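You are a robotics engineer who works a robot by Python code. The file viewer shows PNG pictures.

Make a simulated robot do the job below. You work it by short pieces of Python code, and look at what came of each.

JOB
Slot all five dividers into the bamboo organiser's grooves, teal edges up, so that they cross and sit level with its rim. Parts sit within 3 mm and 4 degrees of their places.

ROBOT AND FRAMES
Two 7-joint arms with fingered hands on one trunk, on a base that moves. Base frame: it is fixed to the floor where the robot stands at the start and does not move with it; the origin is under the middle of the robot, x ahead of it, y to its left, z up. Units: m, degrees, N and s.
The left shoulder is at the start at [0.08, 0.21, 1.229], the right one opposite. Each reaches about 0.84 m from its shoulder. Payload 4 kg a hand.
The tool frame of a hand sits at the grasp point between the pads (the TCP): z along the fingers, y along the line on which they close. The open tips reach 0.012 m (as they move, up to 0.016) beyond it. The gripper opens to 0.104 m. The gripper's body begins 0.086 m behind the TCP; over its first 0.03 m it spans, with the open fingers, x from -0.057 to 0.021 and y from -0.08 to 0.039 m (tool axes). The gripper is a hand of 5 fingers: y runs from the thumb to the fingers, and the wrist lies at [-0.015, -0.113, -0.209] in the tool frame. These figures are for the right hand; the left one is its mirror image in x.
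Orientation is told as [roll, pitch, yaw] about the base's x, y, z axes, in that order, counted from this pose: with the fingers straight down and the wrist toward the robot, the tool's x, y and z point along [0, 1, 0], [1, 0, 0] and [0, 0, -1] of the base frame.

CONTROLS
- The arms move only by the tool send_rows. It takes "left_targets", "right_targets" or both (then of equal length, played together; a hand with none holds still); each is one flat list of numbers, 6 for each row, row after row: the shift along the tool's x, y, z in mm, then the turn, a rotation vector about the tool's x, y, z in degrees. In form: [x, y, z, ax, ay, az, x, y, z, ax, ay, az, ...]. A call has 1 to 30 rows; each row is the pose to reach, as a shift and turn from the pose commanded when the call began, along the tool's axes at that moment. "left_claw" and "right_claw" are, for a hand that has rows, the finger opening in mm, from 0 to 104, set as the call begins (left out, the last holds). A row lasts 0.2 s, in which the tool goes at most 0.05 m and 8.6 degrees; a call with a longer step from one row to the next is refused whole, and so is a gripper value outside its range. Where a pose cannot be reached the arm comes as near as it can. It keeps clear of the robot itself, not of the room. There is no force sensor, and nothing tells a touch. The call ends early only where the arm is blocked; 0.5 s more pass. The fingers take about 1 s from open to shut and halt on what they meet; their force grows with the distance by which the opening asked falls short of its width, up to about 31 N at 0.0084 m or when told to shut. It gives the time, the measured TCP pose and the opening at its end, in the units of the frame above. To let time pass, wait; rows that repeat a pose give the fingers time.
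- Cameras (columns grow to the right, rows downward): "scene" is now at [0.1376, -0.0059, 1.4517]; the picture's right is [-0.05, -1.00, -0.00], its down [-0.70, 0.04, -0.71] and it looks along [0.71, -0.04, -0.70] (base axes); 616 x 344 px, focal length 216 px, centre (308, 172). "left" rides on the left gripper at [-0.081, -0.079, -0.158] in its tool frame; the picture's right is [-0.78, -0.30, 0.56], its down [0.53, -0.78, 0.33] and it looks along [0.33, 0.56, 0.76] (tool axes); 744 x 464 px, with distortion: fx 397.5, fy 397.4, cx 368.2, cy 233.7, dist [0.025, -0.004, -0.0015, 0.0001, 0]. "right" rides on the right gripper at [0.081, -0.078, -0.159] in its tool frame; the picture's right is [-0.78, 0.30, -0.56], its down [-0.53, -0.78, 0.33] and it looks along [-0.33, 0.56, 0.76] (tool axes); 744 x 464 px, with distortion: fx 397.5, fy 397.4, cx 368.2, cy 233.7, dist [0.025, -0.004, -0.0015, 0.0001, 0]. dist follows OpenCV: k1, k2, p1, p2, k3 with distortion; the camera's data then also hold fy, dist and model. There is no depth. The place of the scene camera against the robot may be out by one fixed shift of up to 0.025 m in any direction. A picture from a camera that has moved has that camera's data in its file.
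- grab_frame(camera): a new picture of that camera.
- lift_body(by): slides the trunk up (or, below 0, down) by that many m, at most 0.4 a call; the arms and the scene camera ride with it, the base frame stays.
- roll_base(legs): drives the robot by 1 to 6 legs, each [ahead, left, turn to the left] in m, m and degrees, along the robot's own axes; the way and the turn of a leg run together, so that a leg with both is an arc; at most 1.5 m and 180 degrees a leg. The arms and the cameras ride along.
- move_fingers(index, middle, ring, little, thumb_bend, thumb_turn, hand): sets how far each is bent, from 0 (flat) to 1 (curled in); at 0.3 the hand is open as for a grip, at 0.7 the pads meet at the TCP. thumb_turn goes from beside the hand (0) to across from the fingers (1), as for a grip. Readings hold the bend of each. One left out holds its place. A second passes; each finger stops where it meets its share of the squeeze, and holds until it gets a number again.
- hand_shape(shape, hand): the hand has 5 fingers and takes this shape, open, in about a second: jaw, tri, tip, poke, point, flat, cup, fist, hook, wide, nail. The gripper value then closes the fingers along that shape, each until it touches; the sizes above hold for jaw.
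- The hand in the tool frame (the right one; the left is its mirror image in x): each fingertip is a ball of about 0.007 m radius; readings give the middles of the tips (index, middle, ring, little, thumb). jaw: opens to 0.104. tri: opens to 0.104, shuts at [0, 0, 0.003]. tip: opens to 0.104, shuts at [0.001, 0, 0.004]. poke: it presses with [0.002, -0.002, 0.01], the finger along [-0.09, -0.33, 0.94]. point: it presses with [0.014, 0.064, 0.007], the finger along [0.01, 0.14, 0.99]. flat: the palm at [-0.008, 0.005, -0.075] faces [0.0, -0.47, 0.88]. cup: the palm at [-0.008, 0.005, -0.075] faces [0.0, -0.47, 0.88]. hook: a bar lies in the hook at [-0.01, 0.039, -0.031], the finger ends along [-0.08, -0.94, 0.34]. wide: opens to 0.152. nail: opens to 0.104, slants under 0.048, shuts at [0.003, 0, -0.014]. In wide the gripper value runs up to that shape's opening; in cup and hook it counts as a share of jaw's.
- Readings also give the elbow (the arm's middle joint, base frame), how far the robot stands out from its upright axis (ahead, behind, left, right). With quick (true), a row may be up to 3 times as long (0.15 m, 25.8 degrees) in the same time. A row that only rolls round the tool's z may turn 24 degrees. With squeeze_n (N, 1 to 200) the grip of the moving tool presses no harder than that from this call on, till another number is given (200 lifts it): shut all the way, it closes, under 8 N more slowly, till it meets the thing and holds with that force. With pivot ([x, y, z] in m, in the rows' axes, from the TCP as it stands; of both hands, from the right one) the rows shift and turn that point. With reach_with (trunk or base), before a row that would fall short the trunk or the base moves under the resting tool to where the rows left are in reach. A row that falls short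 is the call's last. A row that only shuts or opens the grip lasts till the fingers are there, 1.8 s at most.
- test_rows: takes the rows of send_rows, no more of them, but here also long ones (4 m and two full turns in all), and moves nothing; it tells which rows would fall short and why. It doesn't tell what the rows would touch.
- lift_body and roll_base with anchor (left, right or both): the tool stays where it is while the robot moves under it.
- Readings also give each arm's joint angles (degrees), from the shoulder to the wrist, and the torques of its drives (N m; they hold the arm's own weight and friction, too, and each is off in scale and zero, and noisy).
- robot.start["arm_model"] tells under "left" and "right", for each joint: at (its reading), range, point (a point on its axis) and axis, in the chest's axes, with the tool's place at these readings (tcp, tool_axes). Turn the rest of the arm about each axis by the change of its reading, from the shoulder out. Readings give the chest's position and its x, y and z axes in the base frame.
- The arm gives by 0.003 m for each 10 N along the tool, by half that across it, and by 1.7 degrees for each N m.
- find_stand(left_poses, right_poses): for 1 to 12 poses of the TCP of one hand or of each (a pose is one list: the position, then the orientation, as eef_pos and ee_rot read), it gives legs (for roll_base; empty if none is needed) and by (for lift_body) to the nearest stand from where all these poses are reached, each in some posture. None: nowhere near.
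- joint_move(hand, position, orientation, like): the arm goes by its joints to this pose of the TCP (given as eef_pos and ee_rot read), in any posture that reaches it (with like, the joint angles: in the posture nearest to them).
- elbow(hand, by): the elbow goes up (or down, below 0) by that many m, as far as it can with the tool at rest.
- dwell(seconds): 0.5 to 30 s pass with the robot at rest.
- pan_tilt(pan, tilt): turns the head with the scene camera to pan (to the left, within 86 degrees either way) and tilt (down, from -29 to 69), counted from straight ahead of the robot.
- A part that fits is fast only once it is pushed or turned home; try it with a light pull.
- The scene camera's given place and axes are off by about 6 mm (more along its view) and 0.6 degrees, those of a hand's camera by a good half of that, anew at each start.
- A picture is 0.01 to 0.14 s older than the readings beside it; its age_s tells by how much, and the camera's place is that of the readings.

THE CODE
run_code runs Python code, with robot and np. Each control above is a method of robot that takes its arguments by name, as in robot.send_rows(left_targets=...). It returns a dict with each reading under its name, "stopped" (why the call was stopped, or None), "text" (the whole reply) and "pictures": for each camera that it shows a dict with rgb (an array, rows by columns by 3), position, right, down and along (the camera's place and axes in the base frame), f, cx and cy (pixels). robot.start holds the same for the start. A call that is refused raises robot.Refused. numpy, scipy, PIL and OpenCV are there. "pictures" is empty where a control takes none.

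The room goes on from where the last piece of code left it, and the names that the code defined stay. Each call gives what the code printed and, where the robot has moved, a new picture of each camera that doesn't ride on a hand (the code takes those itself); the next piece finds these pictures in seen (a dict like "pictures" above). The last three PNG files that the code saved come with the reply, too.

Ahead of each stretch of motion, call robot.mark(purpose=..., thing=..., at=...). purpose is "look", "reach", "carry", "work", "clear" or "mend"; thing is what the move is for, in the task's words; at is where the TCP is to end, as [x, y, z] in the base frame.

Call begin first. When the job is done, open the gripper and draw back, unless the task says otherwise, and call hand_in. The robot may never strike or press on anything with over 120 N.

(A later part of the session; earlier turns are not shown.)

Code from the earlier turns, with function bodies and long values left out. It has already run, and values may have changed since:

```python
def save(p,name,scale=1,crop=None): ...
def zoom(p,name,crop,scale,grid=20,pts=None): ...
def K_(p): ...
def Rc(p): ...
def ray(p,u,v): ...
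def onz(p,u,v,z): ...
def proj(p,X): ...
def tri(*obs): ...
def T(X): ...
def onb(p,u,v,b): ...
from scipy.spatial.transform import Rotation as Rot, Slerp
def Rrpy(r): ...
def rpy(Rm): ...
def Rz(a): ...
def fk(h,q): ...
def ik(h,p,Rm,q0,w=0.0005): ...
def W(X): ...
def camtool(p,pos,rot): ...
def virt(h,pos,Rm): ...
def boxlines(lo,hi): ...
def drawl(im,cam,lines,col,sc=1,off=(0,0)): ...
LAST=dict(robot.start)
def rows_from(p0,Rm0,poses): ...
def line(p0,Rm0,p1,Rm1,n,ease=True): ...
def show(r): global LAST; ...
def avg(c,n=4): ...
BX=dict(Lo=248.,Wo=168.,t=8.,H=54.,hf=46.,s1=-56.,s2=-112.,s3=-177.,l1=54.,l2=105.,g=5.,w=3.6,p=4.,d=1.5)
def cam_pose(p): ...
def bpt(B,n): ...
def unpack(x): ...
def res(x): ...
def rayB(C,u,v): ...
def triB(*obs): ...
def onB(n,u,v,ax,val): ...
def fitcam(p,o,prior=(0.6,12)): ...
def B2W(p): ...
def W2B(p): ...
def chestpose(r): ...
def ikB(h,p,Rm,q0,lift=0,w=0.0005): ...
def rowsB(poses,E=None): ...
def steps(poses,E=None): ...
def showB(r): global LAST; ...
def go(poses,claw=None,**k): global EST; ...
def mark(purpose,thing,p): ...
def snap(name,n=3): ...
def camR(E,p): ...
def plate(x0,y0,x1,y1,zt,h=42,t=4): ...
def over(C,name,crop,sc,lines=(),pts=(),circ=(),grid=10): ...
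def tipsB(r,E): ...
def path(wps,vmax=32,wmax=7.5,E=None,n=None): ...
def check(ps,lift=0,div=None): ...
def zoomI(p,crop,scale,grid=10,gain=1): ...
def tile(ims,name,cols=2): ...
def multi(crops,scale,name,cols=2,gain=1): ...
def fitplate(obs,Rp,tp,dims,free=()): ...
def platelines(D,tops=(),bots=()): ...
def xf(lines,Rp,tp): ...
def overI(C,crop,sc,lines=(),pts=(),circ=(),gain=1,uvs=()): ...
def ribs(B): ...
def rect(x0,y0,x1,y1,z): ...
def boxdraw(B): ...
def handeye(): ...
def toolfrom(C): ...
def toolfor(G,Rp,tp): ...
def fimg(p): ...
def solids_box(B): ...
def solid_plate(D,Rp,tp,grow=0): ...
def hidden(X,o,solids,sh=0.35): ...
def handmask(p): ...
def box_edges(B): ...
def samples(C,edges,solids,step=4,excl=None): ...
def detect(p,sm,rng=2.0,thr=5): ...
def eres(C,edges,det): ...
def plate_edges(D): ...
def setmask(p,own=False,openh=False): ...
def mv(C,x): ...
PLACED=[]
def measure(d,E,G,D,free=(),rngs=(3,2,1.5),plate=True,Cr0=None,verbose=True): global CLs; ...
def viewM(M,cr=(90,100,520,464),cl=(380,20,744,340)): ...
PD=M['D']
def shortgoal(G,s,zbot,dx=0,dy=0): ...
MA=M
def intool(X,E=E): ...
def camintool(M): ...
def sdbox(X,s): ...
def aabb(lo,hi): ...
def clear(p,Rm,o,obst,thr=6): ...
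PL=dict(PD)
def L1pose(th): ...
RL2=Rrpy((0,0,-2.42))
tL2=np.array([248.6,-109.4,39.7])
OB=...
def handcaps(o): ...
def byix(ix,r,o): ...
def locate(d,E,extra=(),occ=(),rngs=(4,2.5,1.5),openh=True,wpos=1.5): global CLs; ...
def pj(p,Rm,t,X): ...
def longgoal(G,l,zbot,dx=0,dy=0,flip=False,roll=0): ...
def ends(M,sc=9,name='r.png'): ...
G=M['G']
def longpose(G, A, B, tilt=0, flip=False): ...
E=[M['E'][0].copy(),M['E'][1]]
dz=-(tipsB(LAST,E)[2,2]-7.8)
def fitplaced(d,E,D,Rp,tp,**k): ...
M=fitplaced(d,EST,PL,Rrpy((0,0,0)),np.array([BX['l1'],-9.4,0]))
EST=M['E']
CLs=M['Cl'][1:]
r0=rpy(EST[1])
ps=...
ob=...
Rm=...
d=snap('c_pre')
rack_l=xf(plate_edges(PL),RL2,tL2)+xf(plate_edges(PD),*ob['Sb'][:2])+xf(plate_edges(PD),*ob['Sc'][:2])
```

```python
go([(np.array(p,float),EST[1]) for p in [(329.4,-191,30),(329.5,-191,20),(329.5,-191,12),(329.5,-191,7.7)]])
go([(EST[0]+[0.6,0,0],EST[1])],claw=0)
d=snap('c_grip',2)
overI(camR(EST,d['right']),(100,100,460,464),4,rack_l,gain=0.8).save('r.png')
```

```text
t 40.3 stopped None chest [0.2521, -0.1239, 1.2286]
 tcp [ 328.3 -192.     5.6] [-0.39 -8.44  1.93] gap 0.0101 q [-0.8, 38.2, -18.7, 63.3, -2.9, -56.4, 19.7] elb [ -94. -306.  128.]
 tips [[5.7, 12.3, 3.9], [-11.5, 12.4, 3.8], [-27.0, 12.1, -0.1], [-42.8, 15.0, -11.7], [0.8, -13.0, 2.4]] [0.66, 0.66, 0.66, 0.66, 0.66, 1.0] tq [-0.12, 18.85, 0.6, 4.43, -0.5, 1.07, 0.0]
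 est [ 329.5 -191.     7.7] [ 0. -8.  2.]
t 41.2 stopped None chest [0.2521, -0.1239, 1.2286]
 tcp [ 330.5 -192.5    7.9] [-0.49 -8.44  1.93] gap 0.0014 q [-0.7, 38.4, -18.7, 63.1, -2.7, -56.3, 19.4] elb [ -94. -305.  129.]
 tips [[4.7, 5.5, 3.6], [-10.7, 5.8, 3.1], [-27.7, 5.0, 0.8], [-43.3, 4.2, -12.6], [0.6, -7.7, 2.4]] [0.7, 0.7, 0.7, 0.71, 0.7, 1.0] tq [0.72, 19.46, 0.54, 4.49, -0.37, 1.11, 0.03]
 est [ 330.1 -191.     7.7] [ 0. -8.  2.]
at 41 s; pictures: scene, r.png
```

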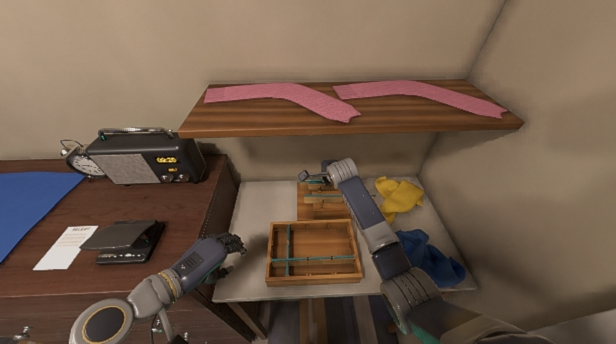

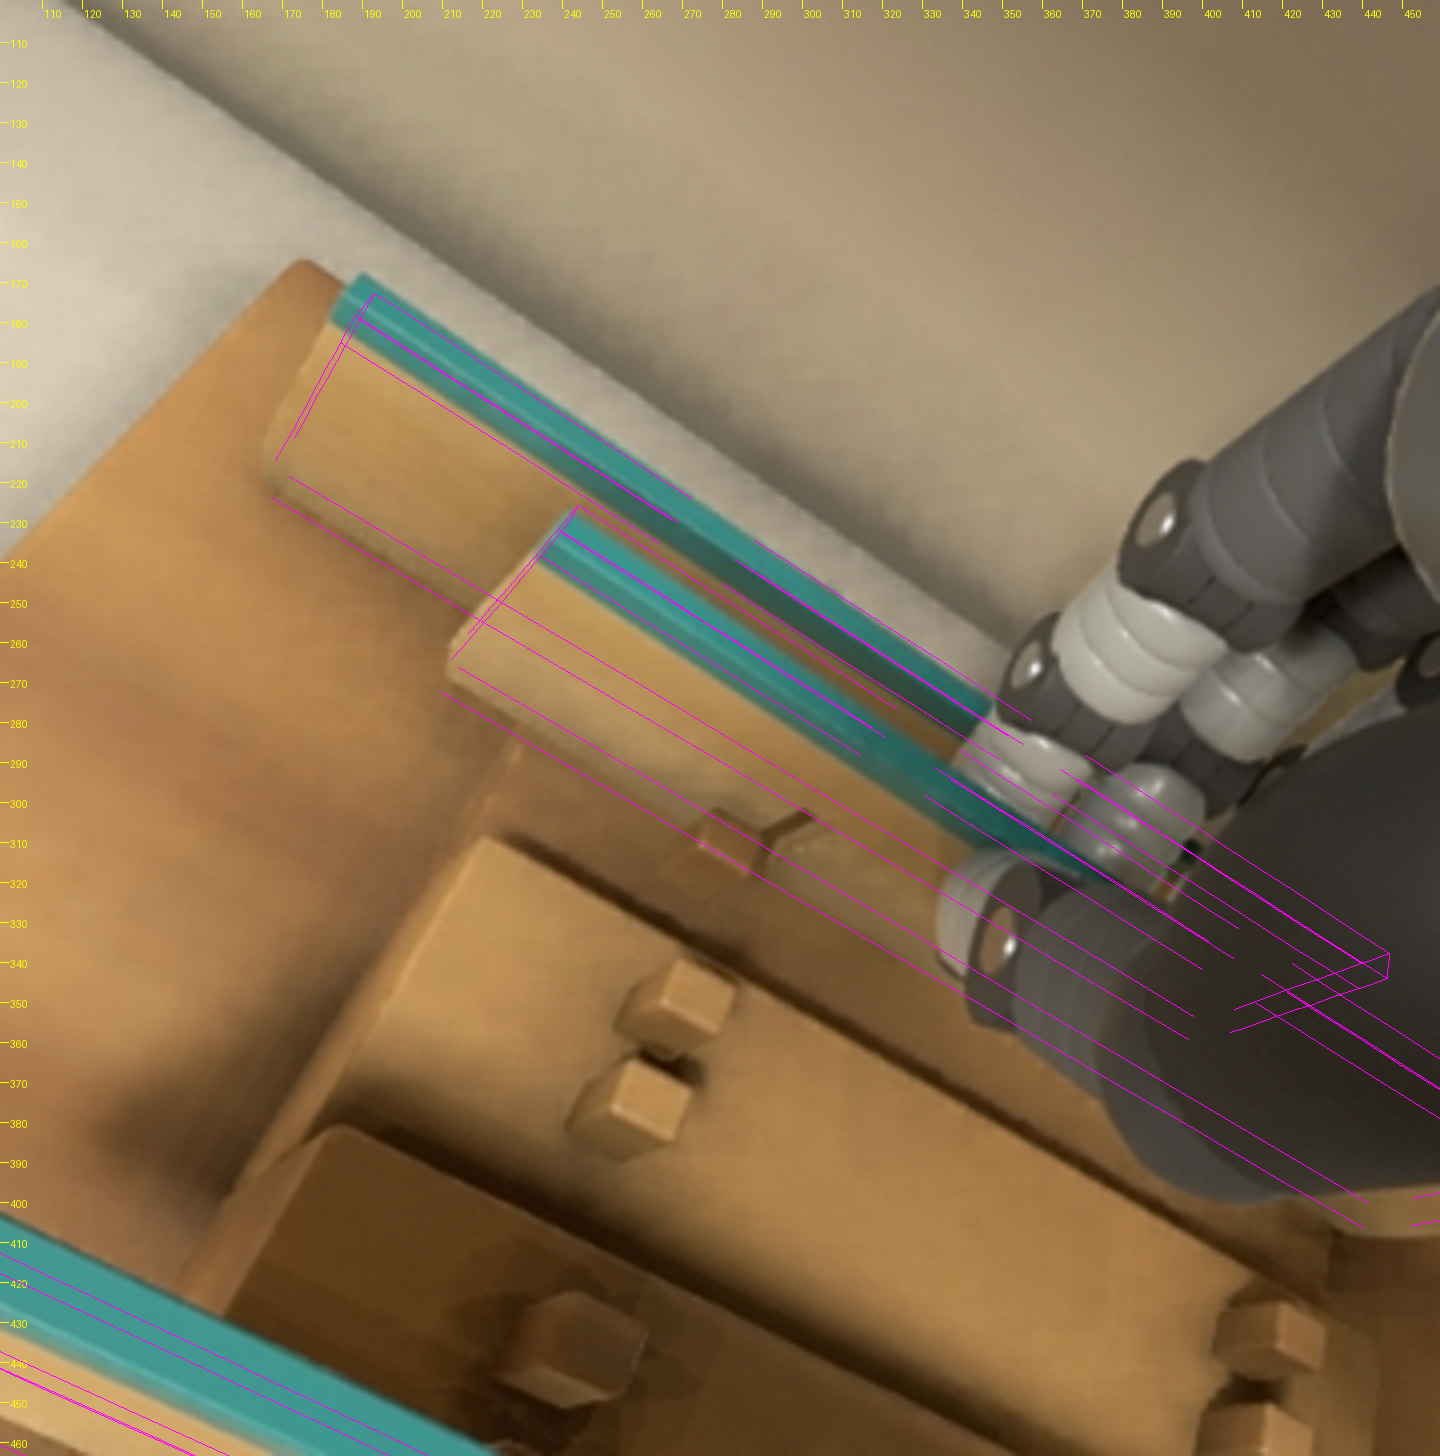

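```python
PS=dict(PD);PS.update(tops=(96.9,),bots=(45.2,))
G=(MA['G'][0],MA['G'][1]+MA['G'][0]@np.array([5.3,0,0]))
g=shortgoal(G,'s2',9);gr=rpy(g[1]);print(g[0],gr)
ps=path([((330,-191,22),(0,-8,9),10),((327,-191,52),(0,-9,11),22),((305,-188,82),(0,-14,12)),((262,-180,93),(0,-16,14)),((205,-163,92),(0,-13,28)),((135,-135,74),(-1,-10,62)),(g[0],gr,20)],wmax=8)
dv=[G[1]+G[0]@np.array([0,0,41.5]),G[1]+G[0]@np.array([-158,0,41.5])];check(ps,div=dv)
mark('carry','second short divider',shortgoal(G,'s2',-42)[0])
go(ps)
d=snap('c_low')
Cl,Cr,E2=locate(d,EST,openh=False,wpos=2.5)
ln=xf(plate_edges(PS),E2[1]@G[0],E2[0]+E2[1]@G[1])
overI(Cr,(90,100,520,464),3.5,ln+boxdraw(BX),gain=0.7).save('r.png');overI(Cl,(400,20,744,340),4,ln,gain=0.7).save('l.png')
```

```text
[  74.8386 -112.861    46.023 ] [ -2.1569  -8.1291 101.7846]
[ 330. -191.   15.] [ 0. -8.  7.] q [  1.  40. -19.  63.   4. -56.  11.] 0.0 wr [ 192. -224.  207.] shelf gap 86 [[333.0, -124.0, -19.0], [322.0, -282.0, -25.0]]
[ 330. -191.   29.] [ 0. -8. 10.] q [  2.  40. -19.  64.   7. -58.   8.] 0.0 wr [ 192. -230.  220.] shelf gap 73 [[330.0, -124.0, -6.0], [325.0, -282.0, -11.0]]
[ 327. -191.   51.] [ 0. -9. 11.] q [  2.  41. -19.  68.   8. -61.   6.] 0.0 wr [ 188. -233.  240.] shelf gap 53 [[327.0, -124.0, 16.0], [325.0, -282.0, 10.0]]
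[ 312. -189.   76.] [ -0. -13.  12.] q [  3.  37. -19.  77.   8. -62.   6.] 0.0 wr [ 161. -236.  255.] shelf gap 38 [[313.0, -122.0, 43.0], [314.0, -279.0, 34.0]]
[ 288. -185.   89.] [  0. -15.  13.] q [  4.  33. -20.  85.   7. -64.   5.] 0.0 wr [ 131. -236.  261.] shelf gap 38 [[289.0, -117.0, 56.0], [293.0, -275.0, 46.0]]
[ 258. -179.   93.] [ -0. -16.  14.] q [  5.  28. -20.  92.   7. -66.   4.] 0.0 wr [ 101. -235.  263.] shelf gap 53 [[258.0, -111.0, 60.0], [267.0, -269.0, 50.0]]
[ 228. -171.   93.] [  0. -15.  21.] q [  7.  25. -21.  97.  12. -69.  -2.] 0.0 wr [  82. -242.  267.] shelf gap 64 [[219.0, -104.0, 60.0], [245.0, -259.0, 50.0]]
[ 203. -162.   92.] [ -0. -13.  29.] q [  8.  24. -21. 100.  19. -73. -10.] 0.0 wr [  72. -251.  270.] shelf gap 70 [[184.0, -97.0, 58.0], [231.0, -248.0, 50.0]]
[ 185. -155.   90.] [ -0. -12.  36.] q [ 10.  23. -22. 101.  25. -76. -17.] 0.0 wr [  68. -258.  271.] shelf gap 73 [[158.0, -94.0, 56.0], [223.0, -237.0, 48.0]]
[ 169. -149.   86.] [ -0. -11.  43.] q [ 11.  23. -22. 101.  31. -78. -24.] 0.0 wr [  67. -264.  269.] shelf gap 75 [[134.0, -92.0, 52.0], [217.0, -226.0, 45.0]]
[ 155. -143.   81.] [ -1. -11.  51.] q [ 12.  23. -22. 101.  36. -81. -31.] 0.0 wr [  69. -268.  266.] shelf gap 75 [[113.0, -91.0, 47.0], [213.0, -214.0, 41.0]]
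[ 142. -138.   77.] [ -1. -10.  58.] q [ 13.  23. -23. 100.  40. -83. -37.] 0.0 wr [  73. -270.  262.] shelf gap 74 [[94.0, -92.0, 41.0], [208.0, -201.0, 37.0]]
[ 129. -133.   72.] [ -1. -10.  65.] q [ 13.  23. -23.  99.  45. -86. -43.] 0.0 wr [  78. -271.  259.] shelf gap 72 [[76.0, -94.0, 37.0], [203.0, -187.0, 33.0]]
[ 117. -128.   67.] [-1. -9. 73.] q [ 14.  24. -24.  97.  48. -89. -49.] 0.0 wr [  83. -271.  256.] shelf gap 70 [[59.0, -96.0, 32.0], [197.0, -173.0, 29.0]]
[ 105. -124.   62.] [-2. -9. 80.] q [ 14.  25. -25.  95.  51. -92. -54.] 0.0 wr [  89. -268.  252.] shelf gap 69 [[44.0, -100.0, 26.0], [190.0, -159.0, 24.0]]
[  94. -120.   57.] [-2. -9. 87.] q [ 14.  26. -26.  93.  54. -95. -60.] 0.0 wr [  96. -264.  247.] shelf gap 68 [[30.0, -104.0, 21.0], [183.0, -144.0, 19.0]]
[  84. -116.   52.] [-2. -8. 94.] q [ 13.  27. -27.  91.  57. -97. -65.] 0.0 wr [ 103. -258.  243.] shelf gap 67 [[19.0, -109.0, 15.0], [176.0, -129.0, 14.0]]
[  75. -113.   46.] [ -2.  -8. 102.] q [  13.   28.  -28.   88.   59. -100.  -70.] 0.0 wr [ 111. -250.  238.] shelf gap 68 [[9.0, -114.0, 9.0], [167.0, -114.0, 9.0]]
t 45.3 stopped None chest [0.2496, -0.124, 1.2286]
 tcp [  74.5 -114.    43.3] [ -2.54  -7.82 101.62] gap 0.0 q [14.0, 27.5, -29.3, 89.6, 58.9, -99.5, -70.1] elb [-147. -341.  100.]
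 tips [[5.9, 8.2, 4.0], [-12.1, 4.1, 2.7], [-28.5, 1.3, -0.4], [-43.3, 4.2, -12.6], [0.7, -6.2, 1.8]] [0.69, 0.71, 0.72, 0.71, 0.7, 1.0] tq [0.1, 14.12, 1.16, 3.18, 1.0, 0.37, 0.01]
 est [  74.8 -112.9   46. ] [ -2.16  -8.13 101.78]
550 0.15 moved [ 0.3  -0.06 -0.08] [ 0.02 -0.    0.01]
355 0.19 moved [-2.8   2.36 -1.06] [-0.45 -0.52 -0.25]
tool [  73.82 -111.92   44.69] [ -2.58  -7.58 101.59] vs [  74.84 -112.86   46.02] [ -2.16  -8.13 101.78]
at 45 s; pictures: scene, r.png, l.png
```

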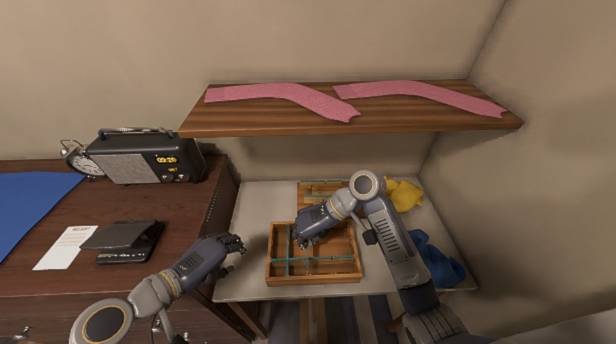

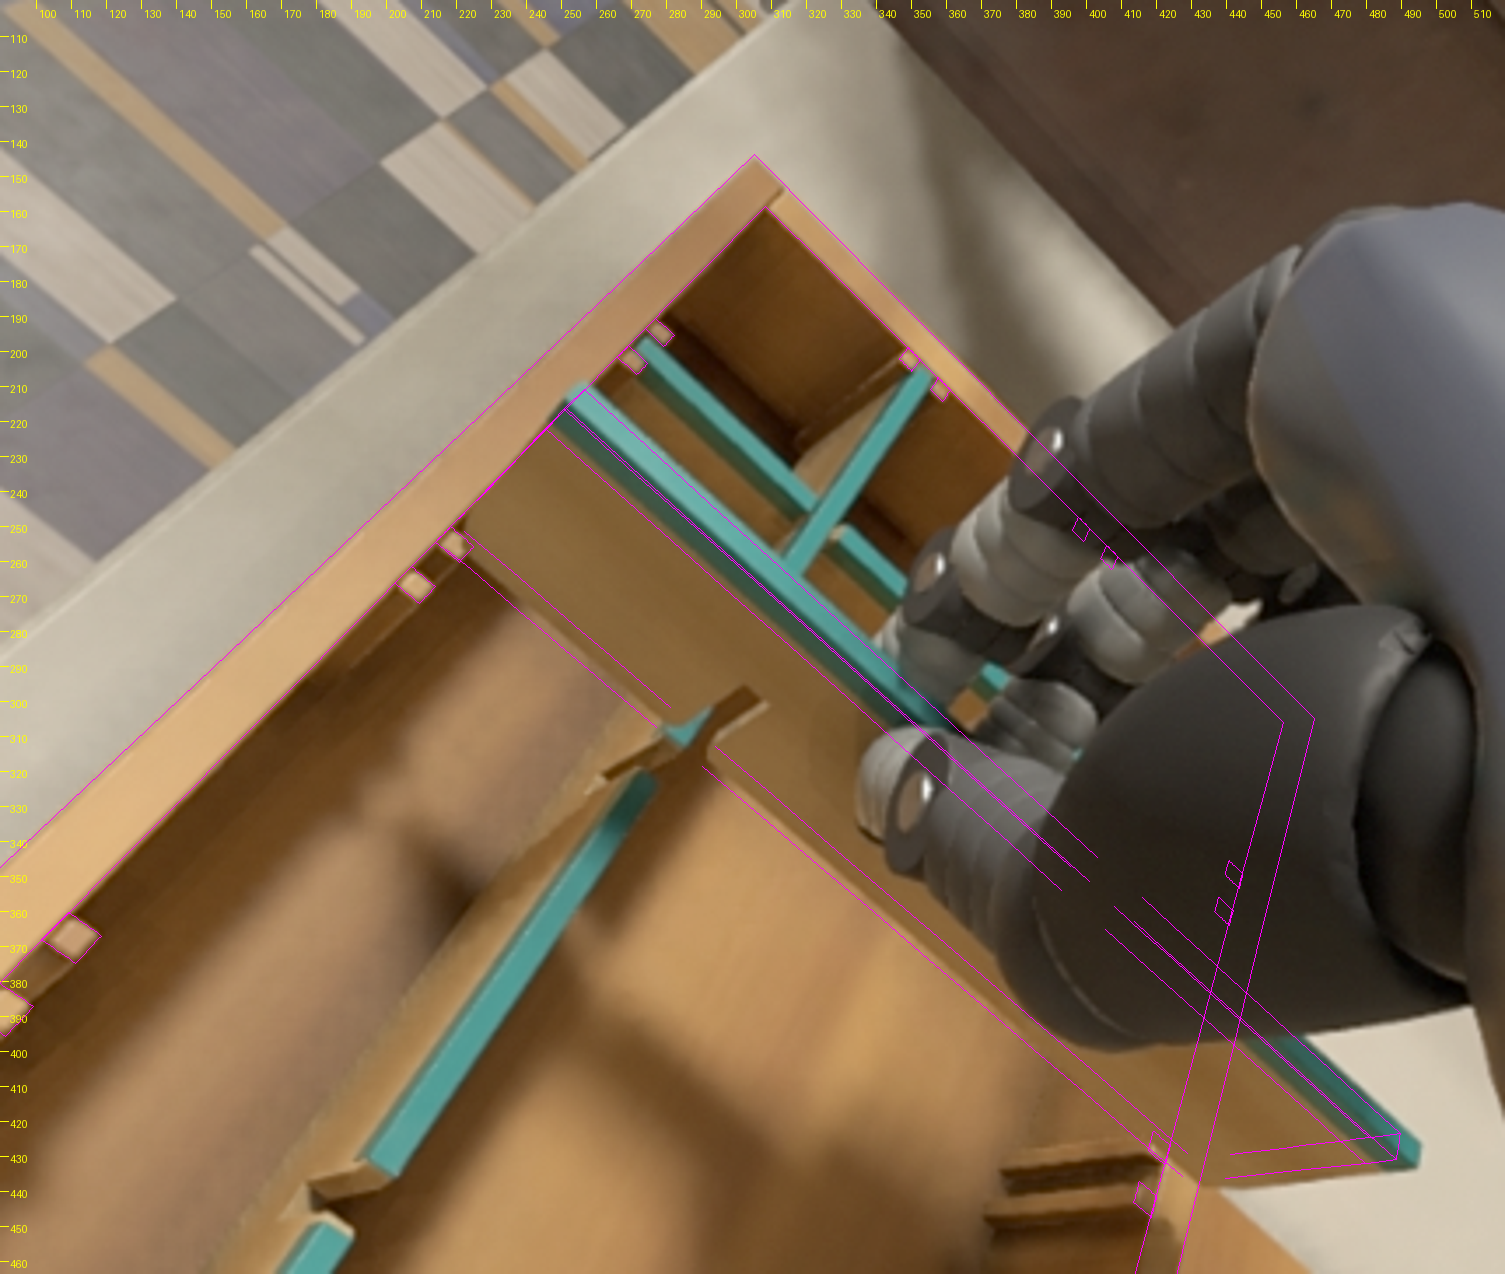

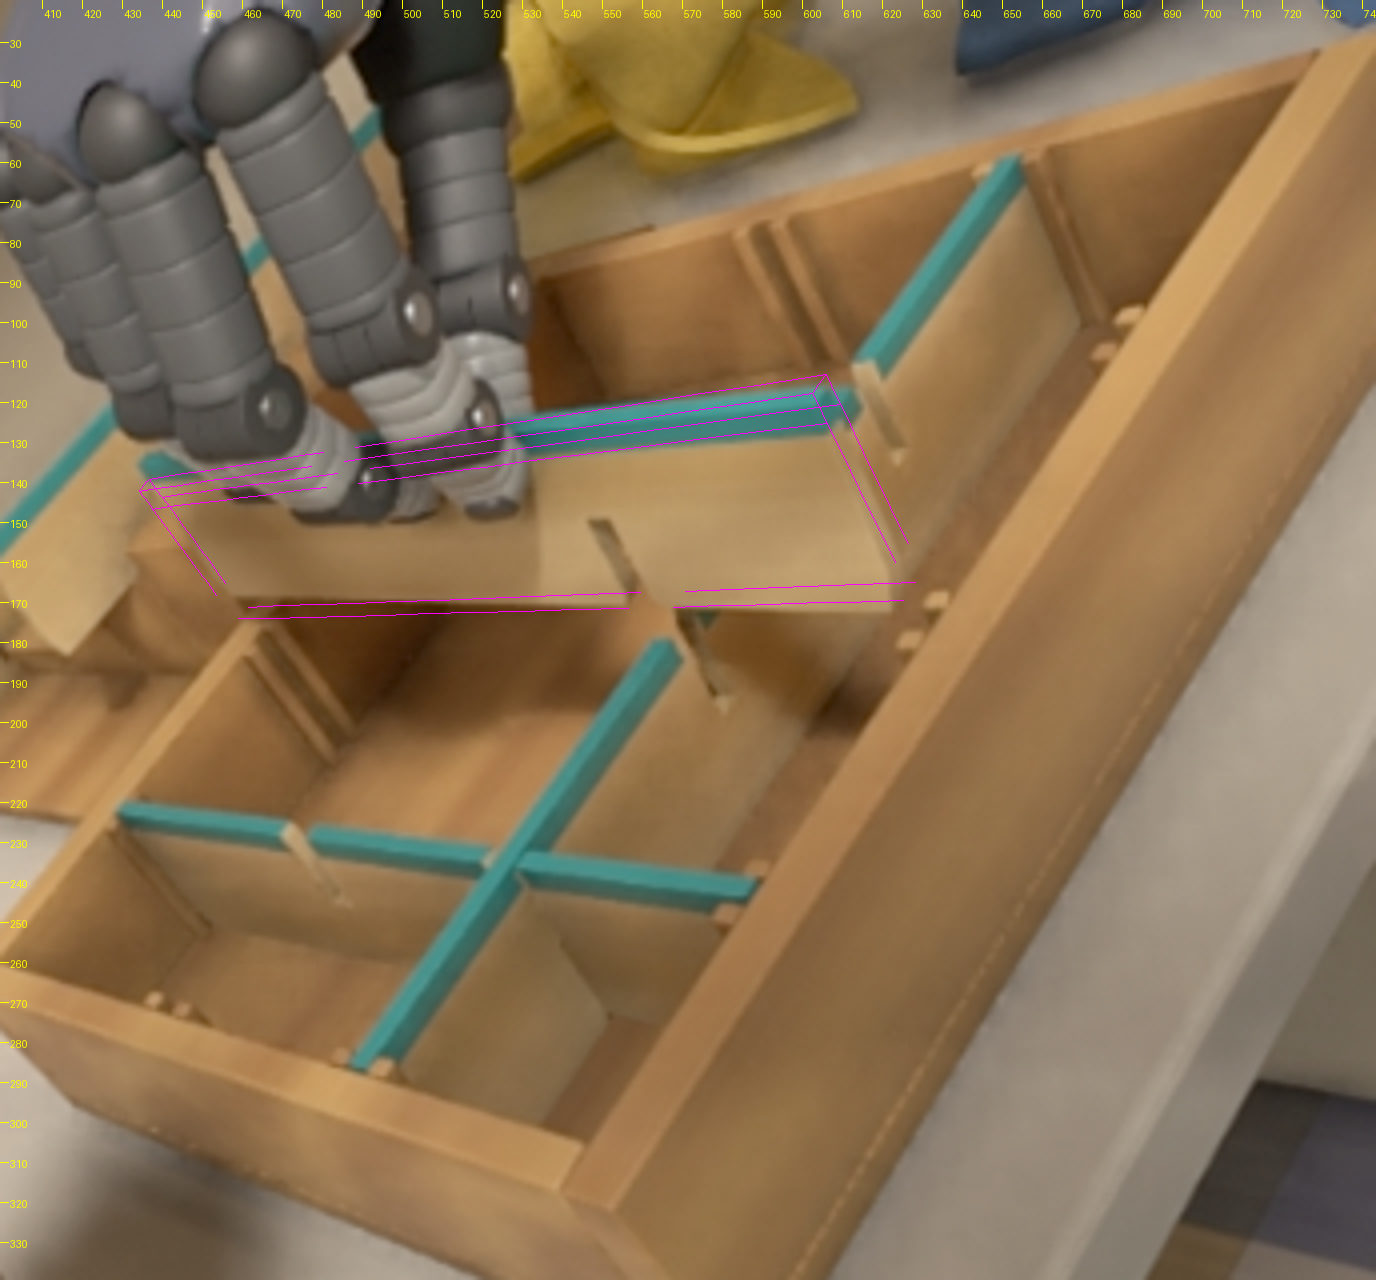

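```python
obs=[(Cr,lambda D:(0,2,0),(256,208.5)),(Cr,lambda D:(0,-2,0),(251,213.5)),(Cr,lambda D:(-1.7,-2,41.5),(221.5,252)),(Cr,lambda D:(-157.8,2,0),(495.5,426.5)),(Cr,lambda D:(-157.8,-2,0),(494.7,433.5)),(Cr,lambda D:(-156.1,-2,41.5),(431,438)),
     (Cl,lambda D:(-1.7,2,41.5),(622.3,172)),(Cl,lambda D:(0,2,5.6),(606.5,127.7)),(Cl,lambda D:(-157.8,2,0),(434,135)),(Cl,lambda D:(-156.1,2,41.5),(457,168.5))]
Rp,tp,_=fitplate(obs,E2[1]@G[0],E2[0]+E2[1]@G[1],PS)
G=(E2[1].T@Rp,E2[1].T@(tp-E2[0]))
M=measure(d,E2,G,PS,rngs=(2.5,1.5,1.5));viewM(M,cl=(400,20,744,340))
```

```text
res [ 0.3 -1.1 -0.3 -0.8 -0.5  1.4 -0.   0.3 -0.6  0.9  1.8 -0.3  0.2  0.8 -0.1 -0.7 -0.   0.9  0.2  1. ]
n [547, 328, 153, 241] med [0.15, 0.21, 0.16, 0.08]
left cam moved [ 0.27 -0.11 -0.06] [0.02 0.   0.02]
tool [  73.83 -111.96   44.87] [ -2.54  -7.53 101.59] vs [  73.82 -111.92   44.69] [ -2.58  -7.58 101.59]
plate rpy [-2.74 -0.15 88.19] {} grip [ 7.95 -1.1  13.02] [64.94 14.43 -3.92]
  A top [   7.26 -111.14   47.79]
  A bot [   9.25 -111.1     6.34]
  B top [ 164.8  -116.13   55.34]
  B bot [ 166.79 -116.09   13.89]
at 45 s; pictures: r.png, l.png
```

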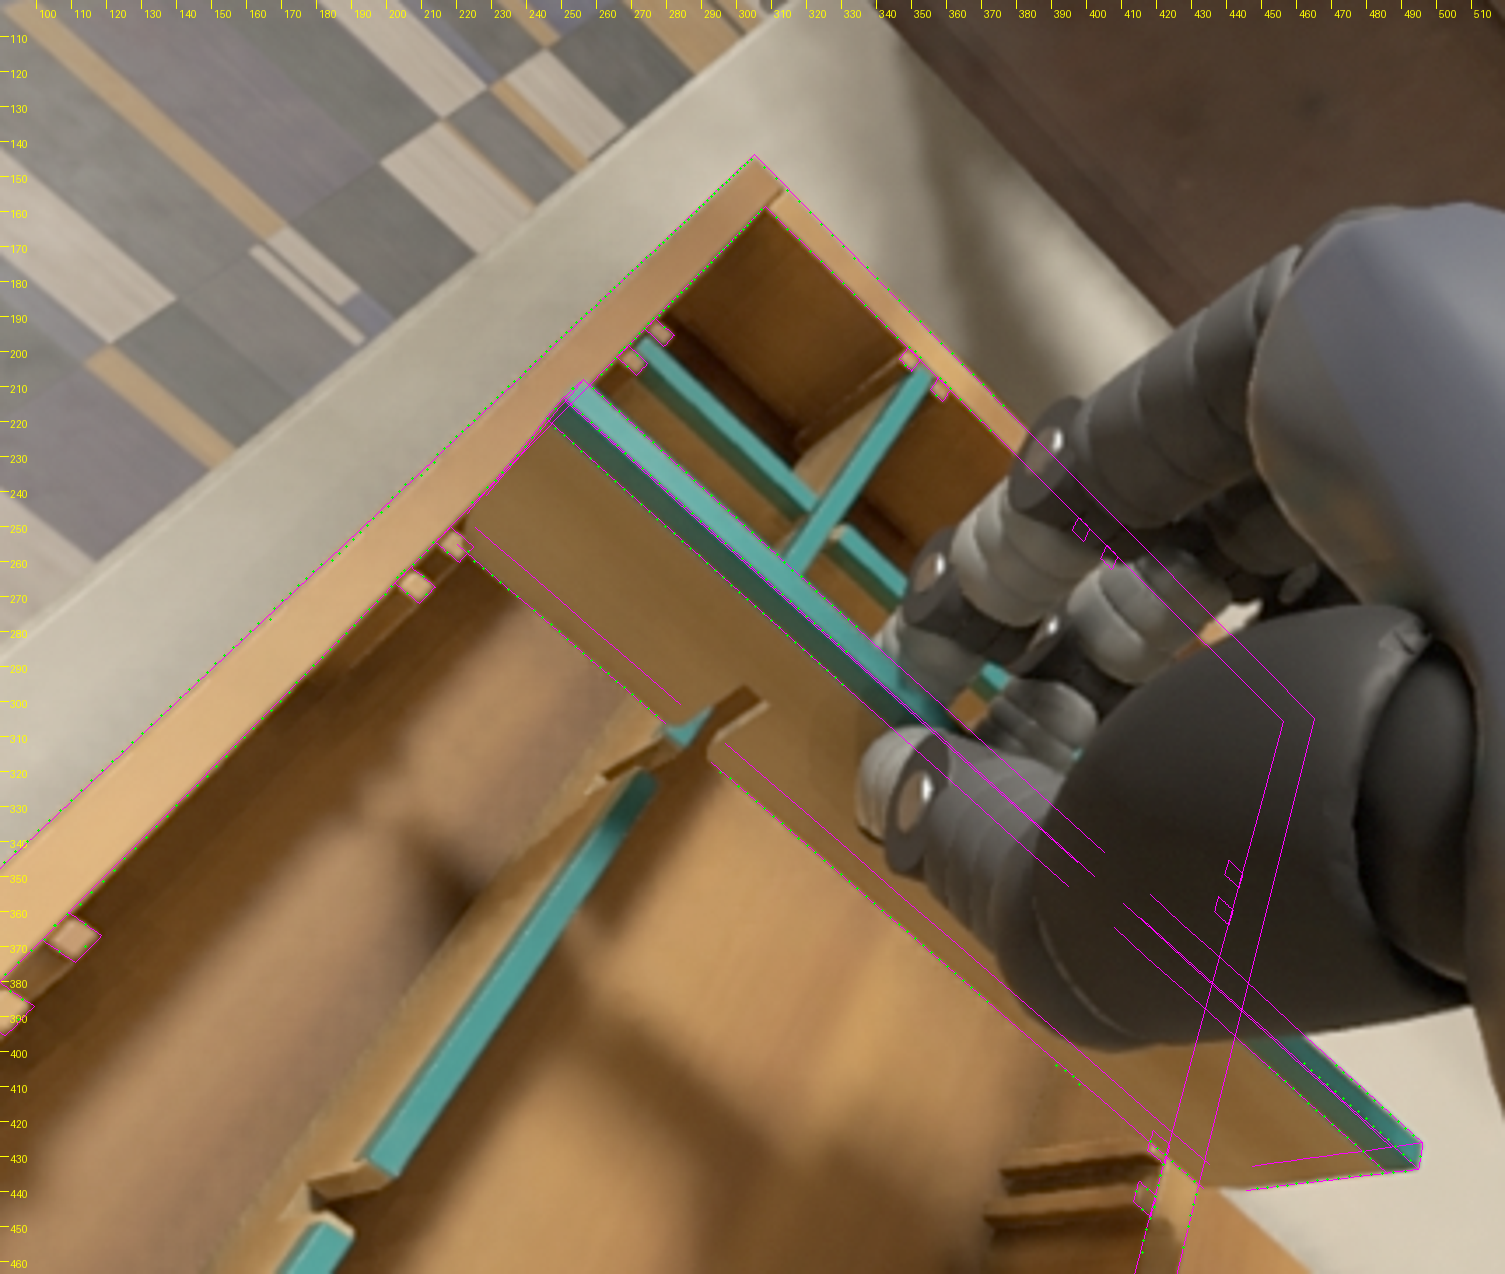

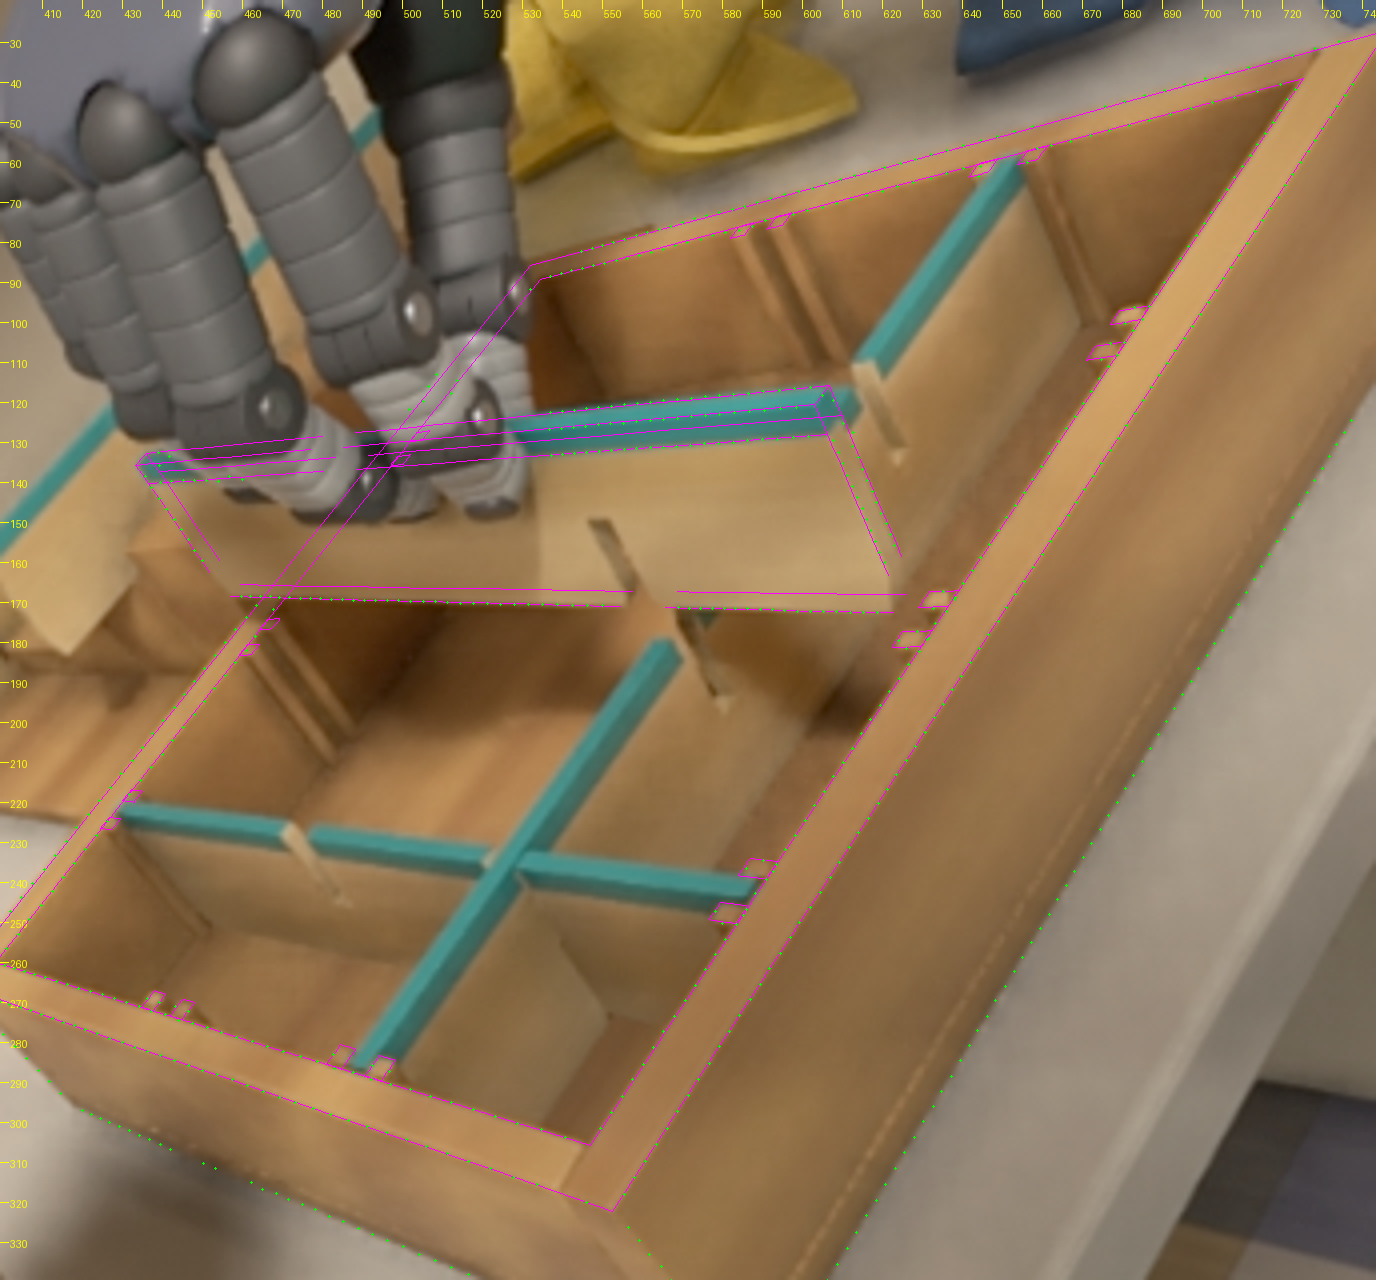

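```python
G=M['G'];EST=M['E'];CLs=M['Cl'][1:]
go(line(*EST,*shortgoal(G,'s2',2.5),3))
d=snap('c_low2');M=measure(d,EST,G,PS);ends(M)
```

```text
t 46.2 stopped None chest [0.2497, -0.124, 1.2286]
 tcp [  76.8 -113.9   36.4] [  0.56  -8.42 102.92] gap 0.0 q [13.1, 29.3, -29.1, 84.8, 60.9, -100.4, -71.2] elb [-132. -341.  105.]
 tips [[6.1, 7.4, 4.3], [-12.1, 5.0, 3.8], [-28.4, 2.1, 0.4], [-43.3, 4.2, -12.6], [-0.3, -6.2, 2.4]] [0.7, 0.71, 0.71, 0.71, 0.7, 1.0] tq [-0.16, 14.37, 1.25, 3.58, 1.1, 0.28, -0.04]
 est [  75.6 -112.8   37.9] [  0.19  -8.01 103.03]
n [552, 321, 160, 246] med [0.14, 0.14, 0.17, 0.08]
left cam moved [-0.   -0.03 -0.01] [ 0.   -0.01  0.  ]
tool [  75.34 -111.45   37.26] [  0.54  -8.25 102.88] vs [  75.61 -112.85   37.9 ] [  0.19  -8.01 103.03]
plate rpy [ 0.89 -0.23 91.05] {} grip [ 7.85 -0.53 11.91] [65.27 13.07 -4.5 ]
  A top [   9.04 -114.09   44.2 ]
  A bot [   8.39 -113.94    2.71]
  B top [ 166.79 -111.2    41.76]
  B bot [ 166.15 -111.05    0.27]
at 46 s; pictures: scene, r.png
```

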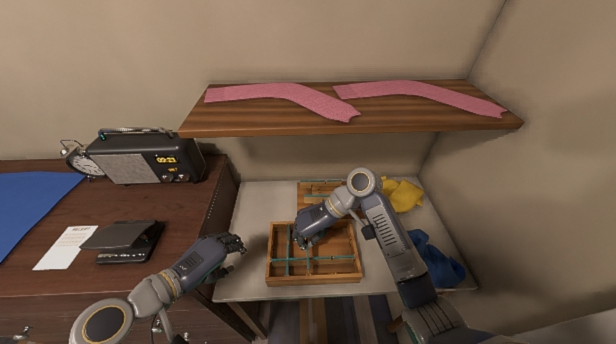

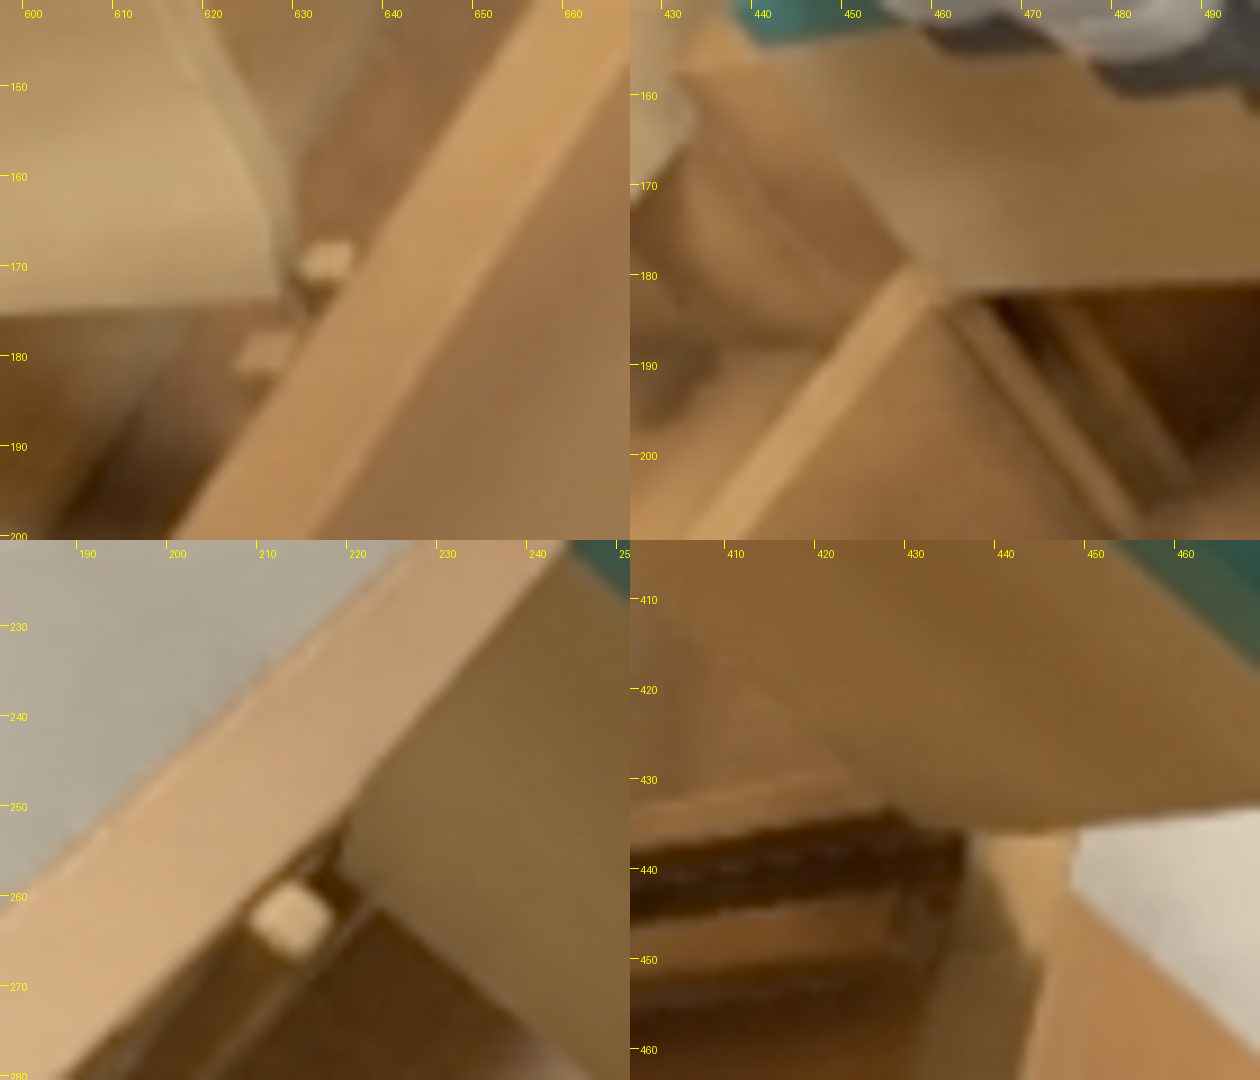

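```python
G=M['G'];EST=M['E']
def shortpose(G,A,B,tilt=0,dx=0):
    Ln=PD['Ln'];yaw=90+np.degrees((B[0]-A[0])/Ln);roll=np.degrees((A[1]-B[1])/Ln)
    Rp=Rrpy((roll,tilt,yaw));mid=np.array([BX['Wo']/2+dx,(A[0]+B[0])/2,(A[1]+B[1])/2])
    return toolfor(G,Rp,mid-Rp@np.array([-Ln/2,0,PD['h']]))
s=BX['s2']
go([shortpose(G,(s,2.7),(s+2,2)),shortpose(G,(s,2.2),(s,2.2))])
d=snap('c_low3');M=measure(d,EST,G,PS);ends(M)
```

```text
t 46.9 stopped None chest [0.2496, -0.1241, 1.2286]
 tcp [  76.4 -113.4   37.4] [ -0.34  -7.92 102.12] gap 0.0 q [13.5, 28.7, -29.3, 86.3, 59.7, -100.1, -70.7] elb [-142. -342.  105.]
 tips [[6.1, 7.4, 4.3], [-12.1, 5.0, 3.8], [-28.4, 2.1, 0.4], [-43.3, 4.2, -12.6], [-0.3, -6.2, 2.4]] [0.7, 0.71, 0.71, 0.71, 0.7, 1.0] tq [0.88, 13.35, 1.27, 3.63, 0.95, 0.43, 0.02]
 est [  75.7 -112.7   37.8] [ -0.29  -7.85 101.95]
n [550, 321, 154, 247] med [0.15, 0.16, 0.18, 0.1]
left cam moved [-0.11 -0.09  0.05] [0.01 0.01 0.  ]
tool [  75.51 -113.11   37.76] [ -0.17  -7.5  102.19] vs [  75.69 -112.72   37.78] [ -0.29  -7.85 101.95]
plate rpy [-0.05  0.38 90.21] {} grip [ 7.88 -0.62 11.95] [65.29 13.18 -4.28]
  A top [   9.03 -114.65   43.52]
  A bot [   9.07 -114.92    2.02]
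  B top [ 166.83 -114.07   43.66]
  B bot [ 166.87 -114.35    2.16]
at 47 s; pictures: scene, r.png
```

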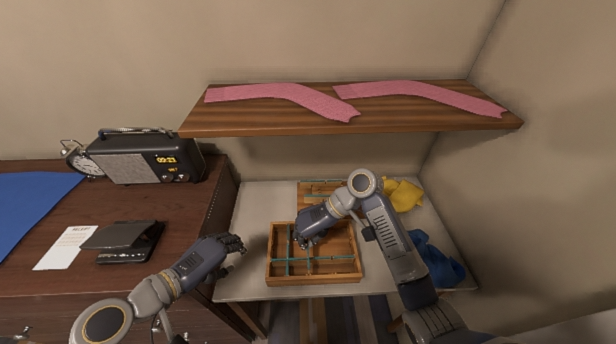

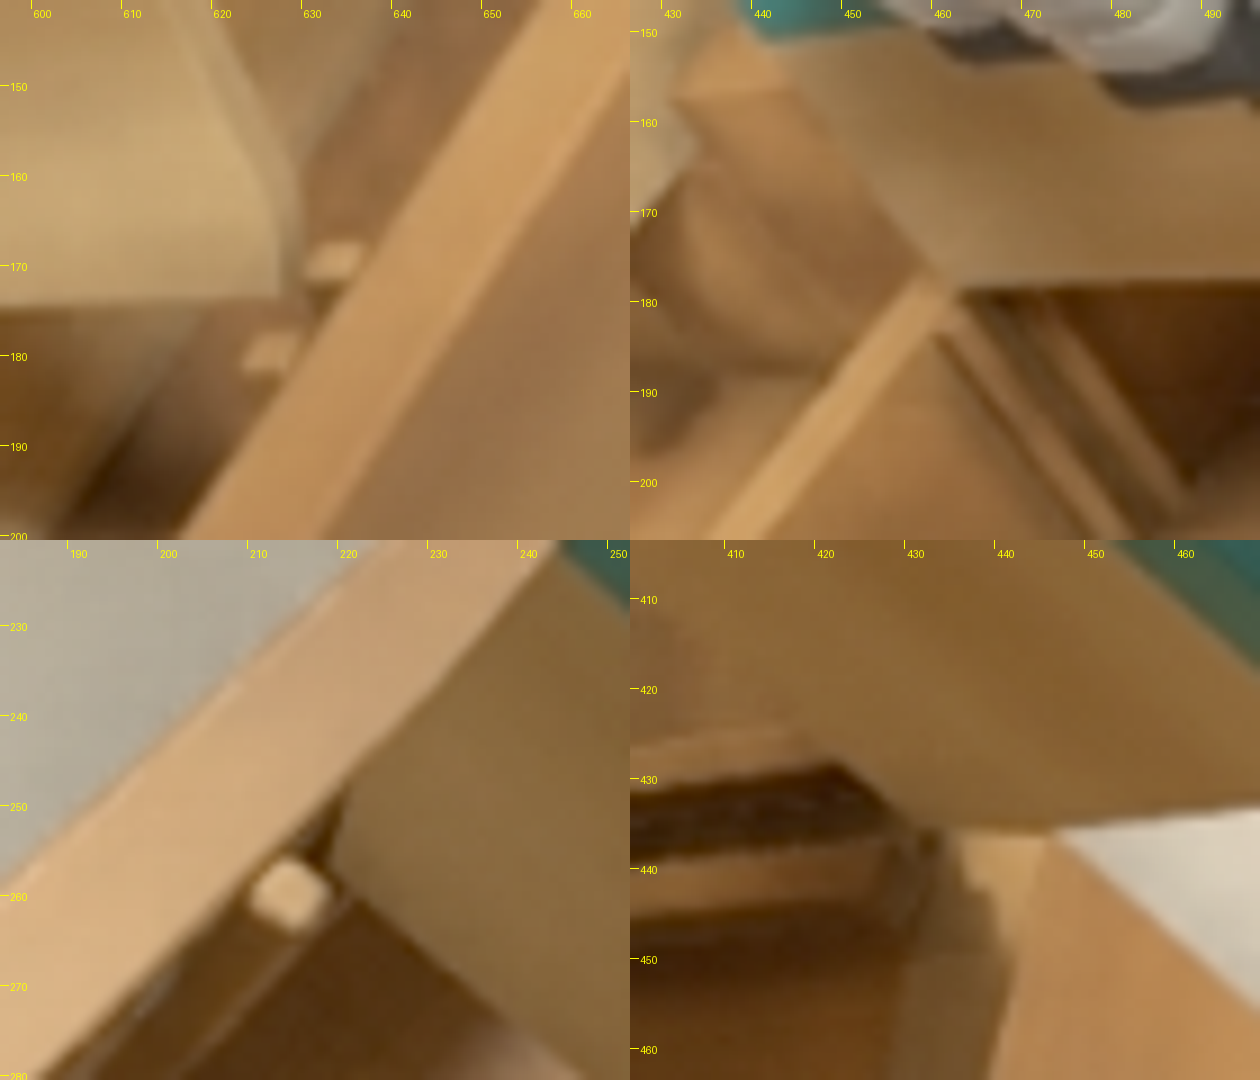

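```python
G=M['G'];EST=M['E']
go([shortpose(G,(s+0.25,z),(s+0.15,z),0.1) for z in (1.8,0.3,-2.5,-6)])
d=snap('c_in');M=measure(d,EST,G,PS);ends(M)
```

```text
t 48.0 stopped None chest [0.2496, -0.1241, 1.2286]
 tcp [  74.6 -114.5   30.4] [ -0.54  -8.22 101.52] gap 0.0 q [13.8, 27.6, -29.2, 86.0, 59.4, -99.1, -71.6] elb [-146. -342.  100.]
 tips [[6.1, 7.4, 4.3], [-12.1, 5.0, 3.8], [-27.3, 1.8, -0.1], [-43.3, 4.2, -12.6], [-0.3, -6.2, 2.4]] [0.7, 0.71, 0.71, 0.71, 0.7, 1.0] tq [-0.2, 13.21, 1.09, 3.34, 0.98, 0.43, -0.03]
 est [  75.7 -112.5   29.7] [ -0.18  -7.79 101.95]
n [537, 335, 151, 245] med [0.14, 0.15, 0.14, 0.08]
left cam moved [-0.04 -0.08  0.03] [ 0.  0. -0.]
tool [  75.17 -113.39   30.84] [ -0.22  -7.98 101.47] vs [  75.74 -112.52   29.68] [ -0.18  -7.79 101.95]
plate rpy [-0.16 -0.47 89.98] {} grip [ 7.52 -0.78 11.44] [65.3  12.46 -4.18]
  A top [   8.81 -114.81   36.46]
  A bot [   8.93 -114.47   -5.04]
  B top [ 166.61 -114.87   36.9 ]
  B bot [ 166.73 -114.53   -4.59]
at 48 s; pictures: scene, r.png
```

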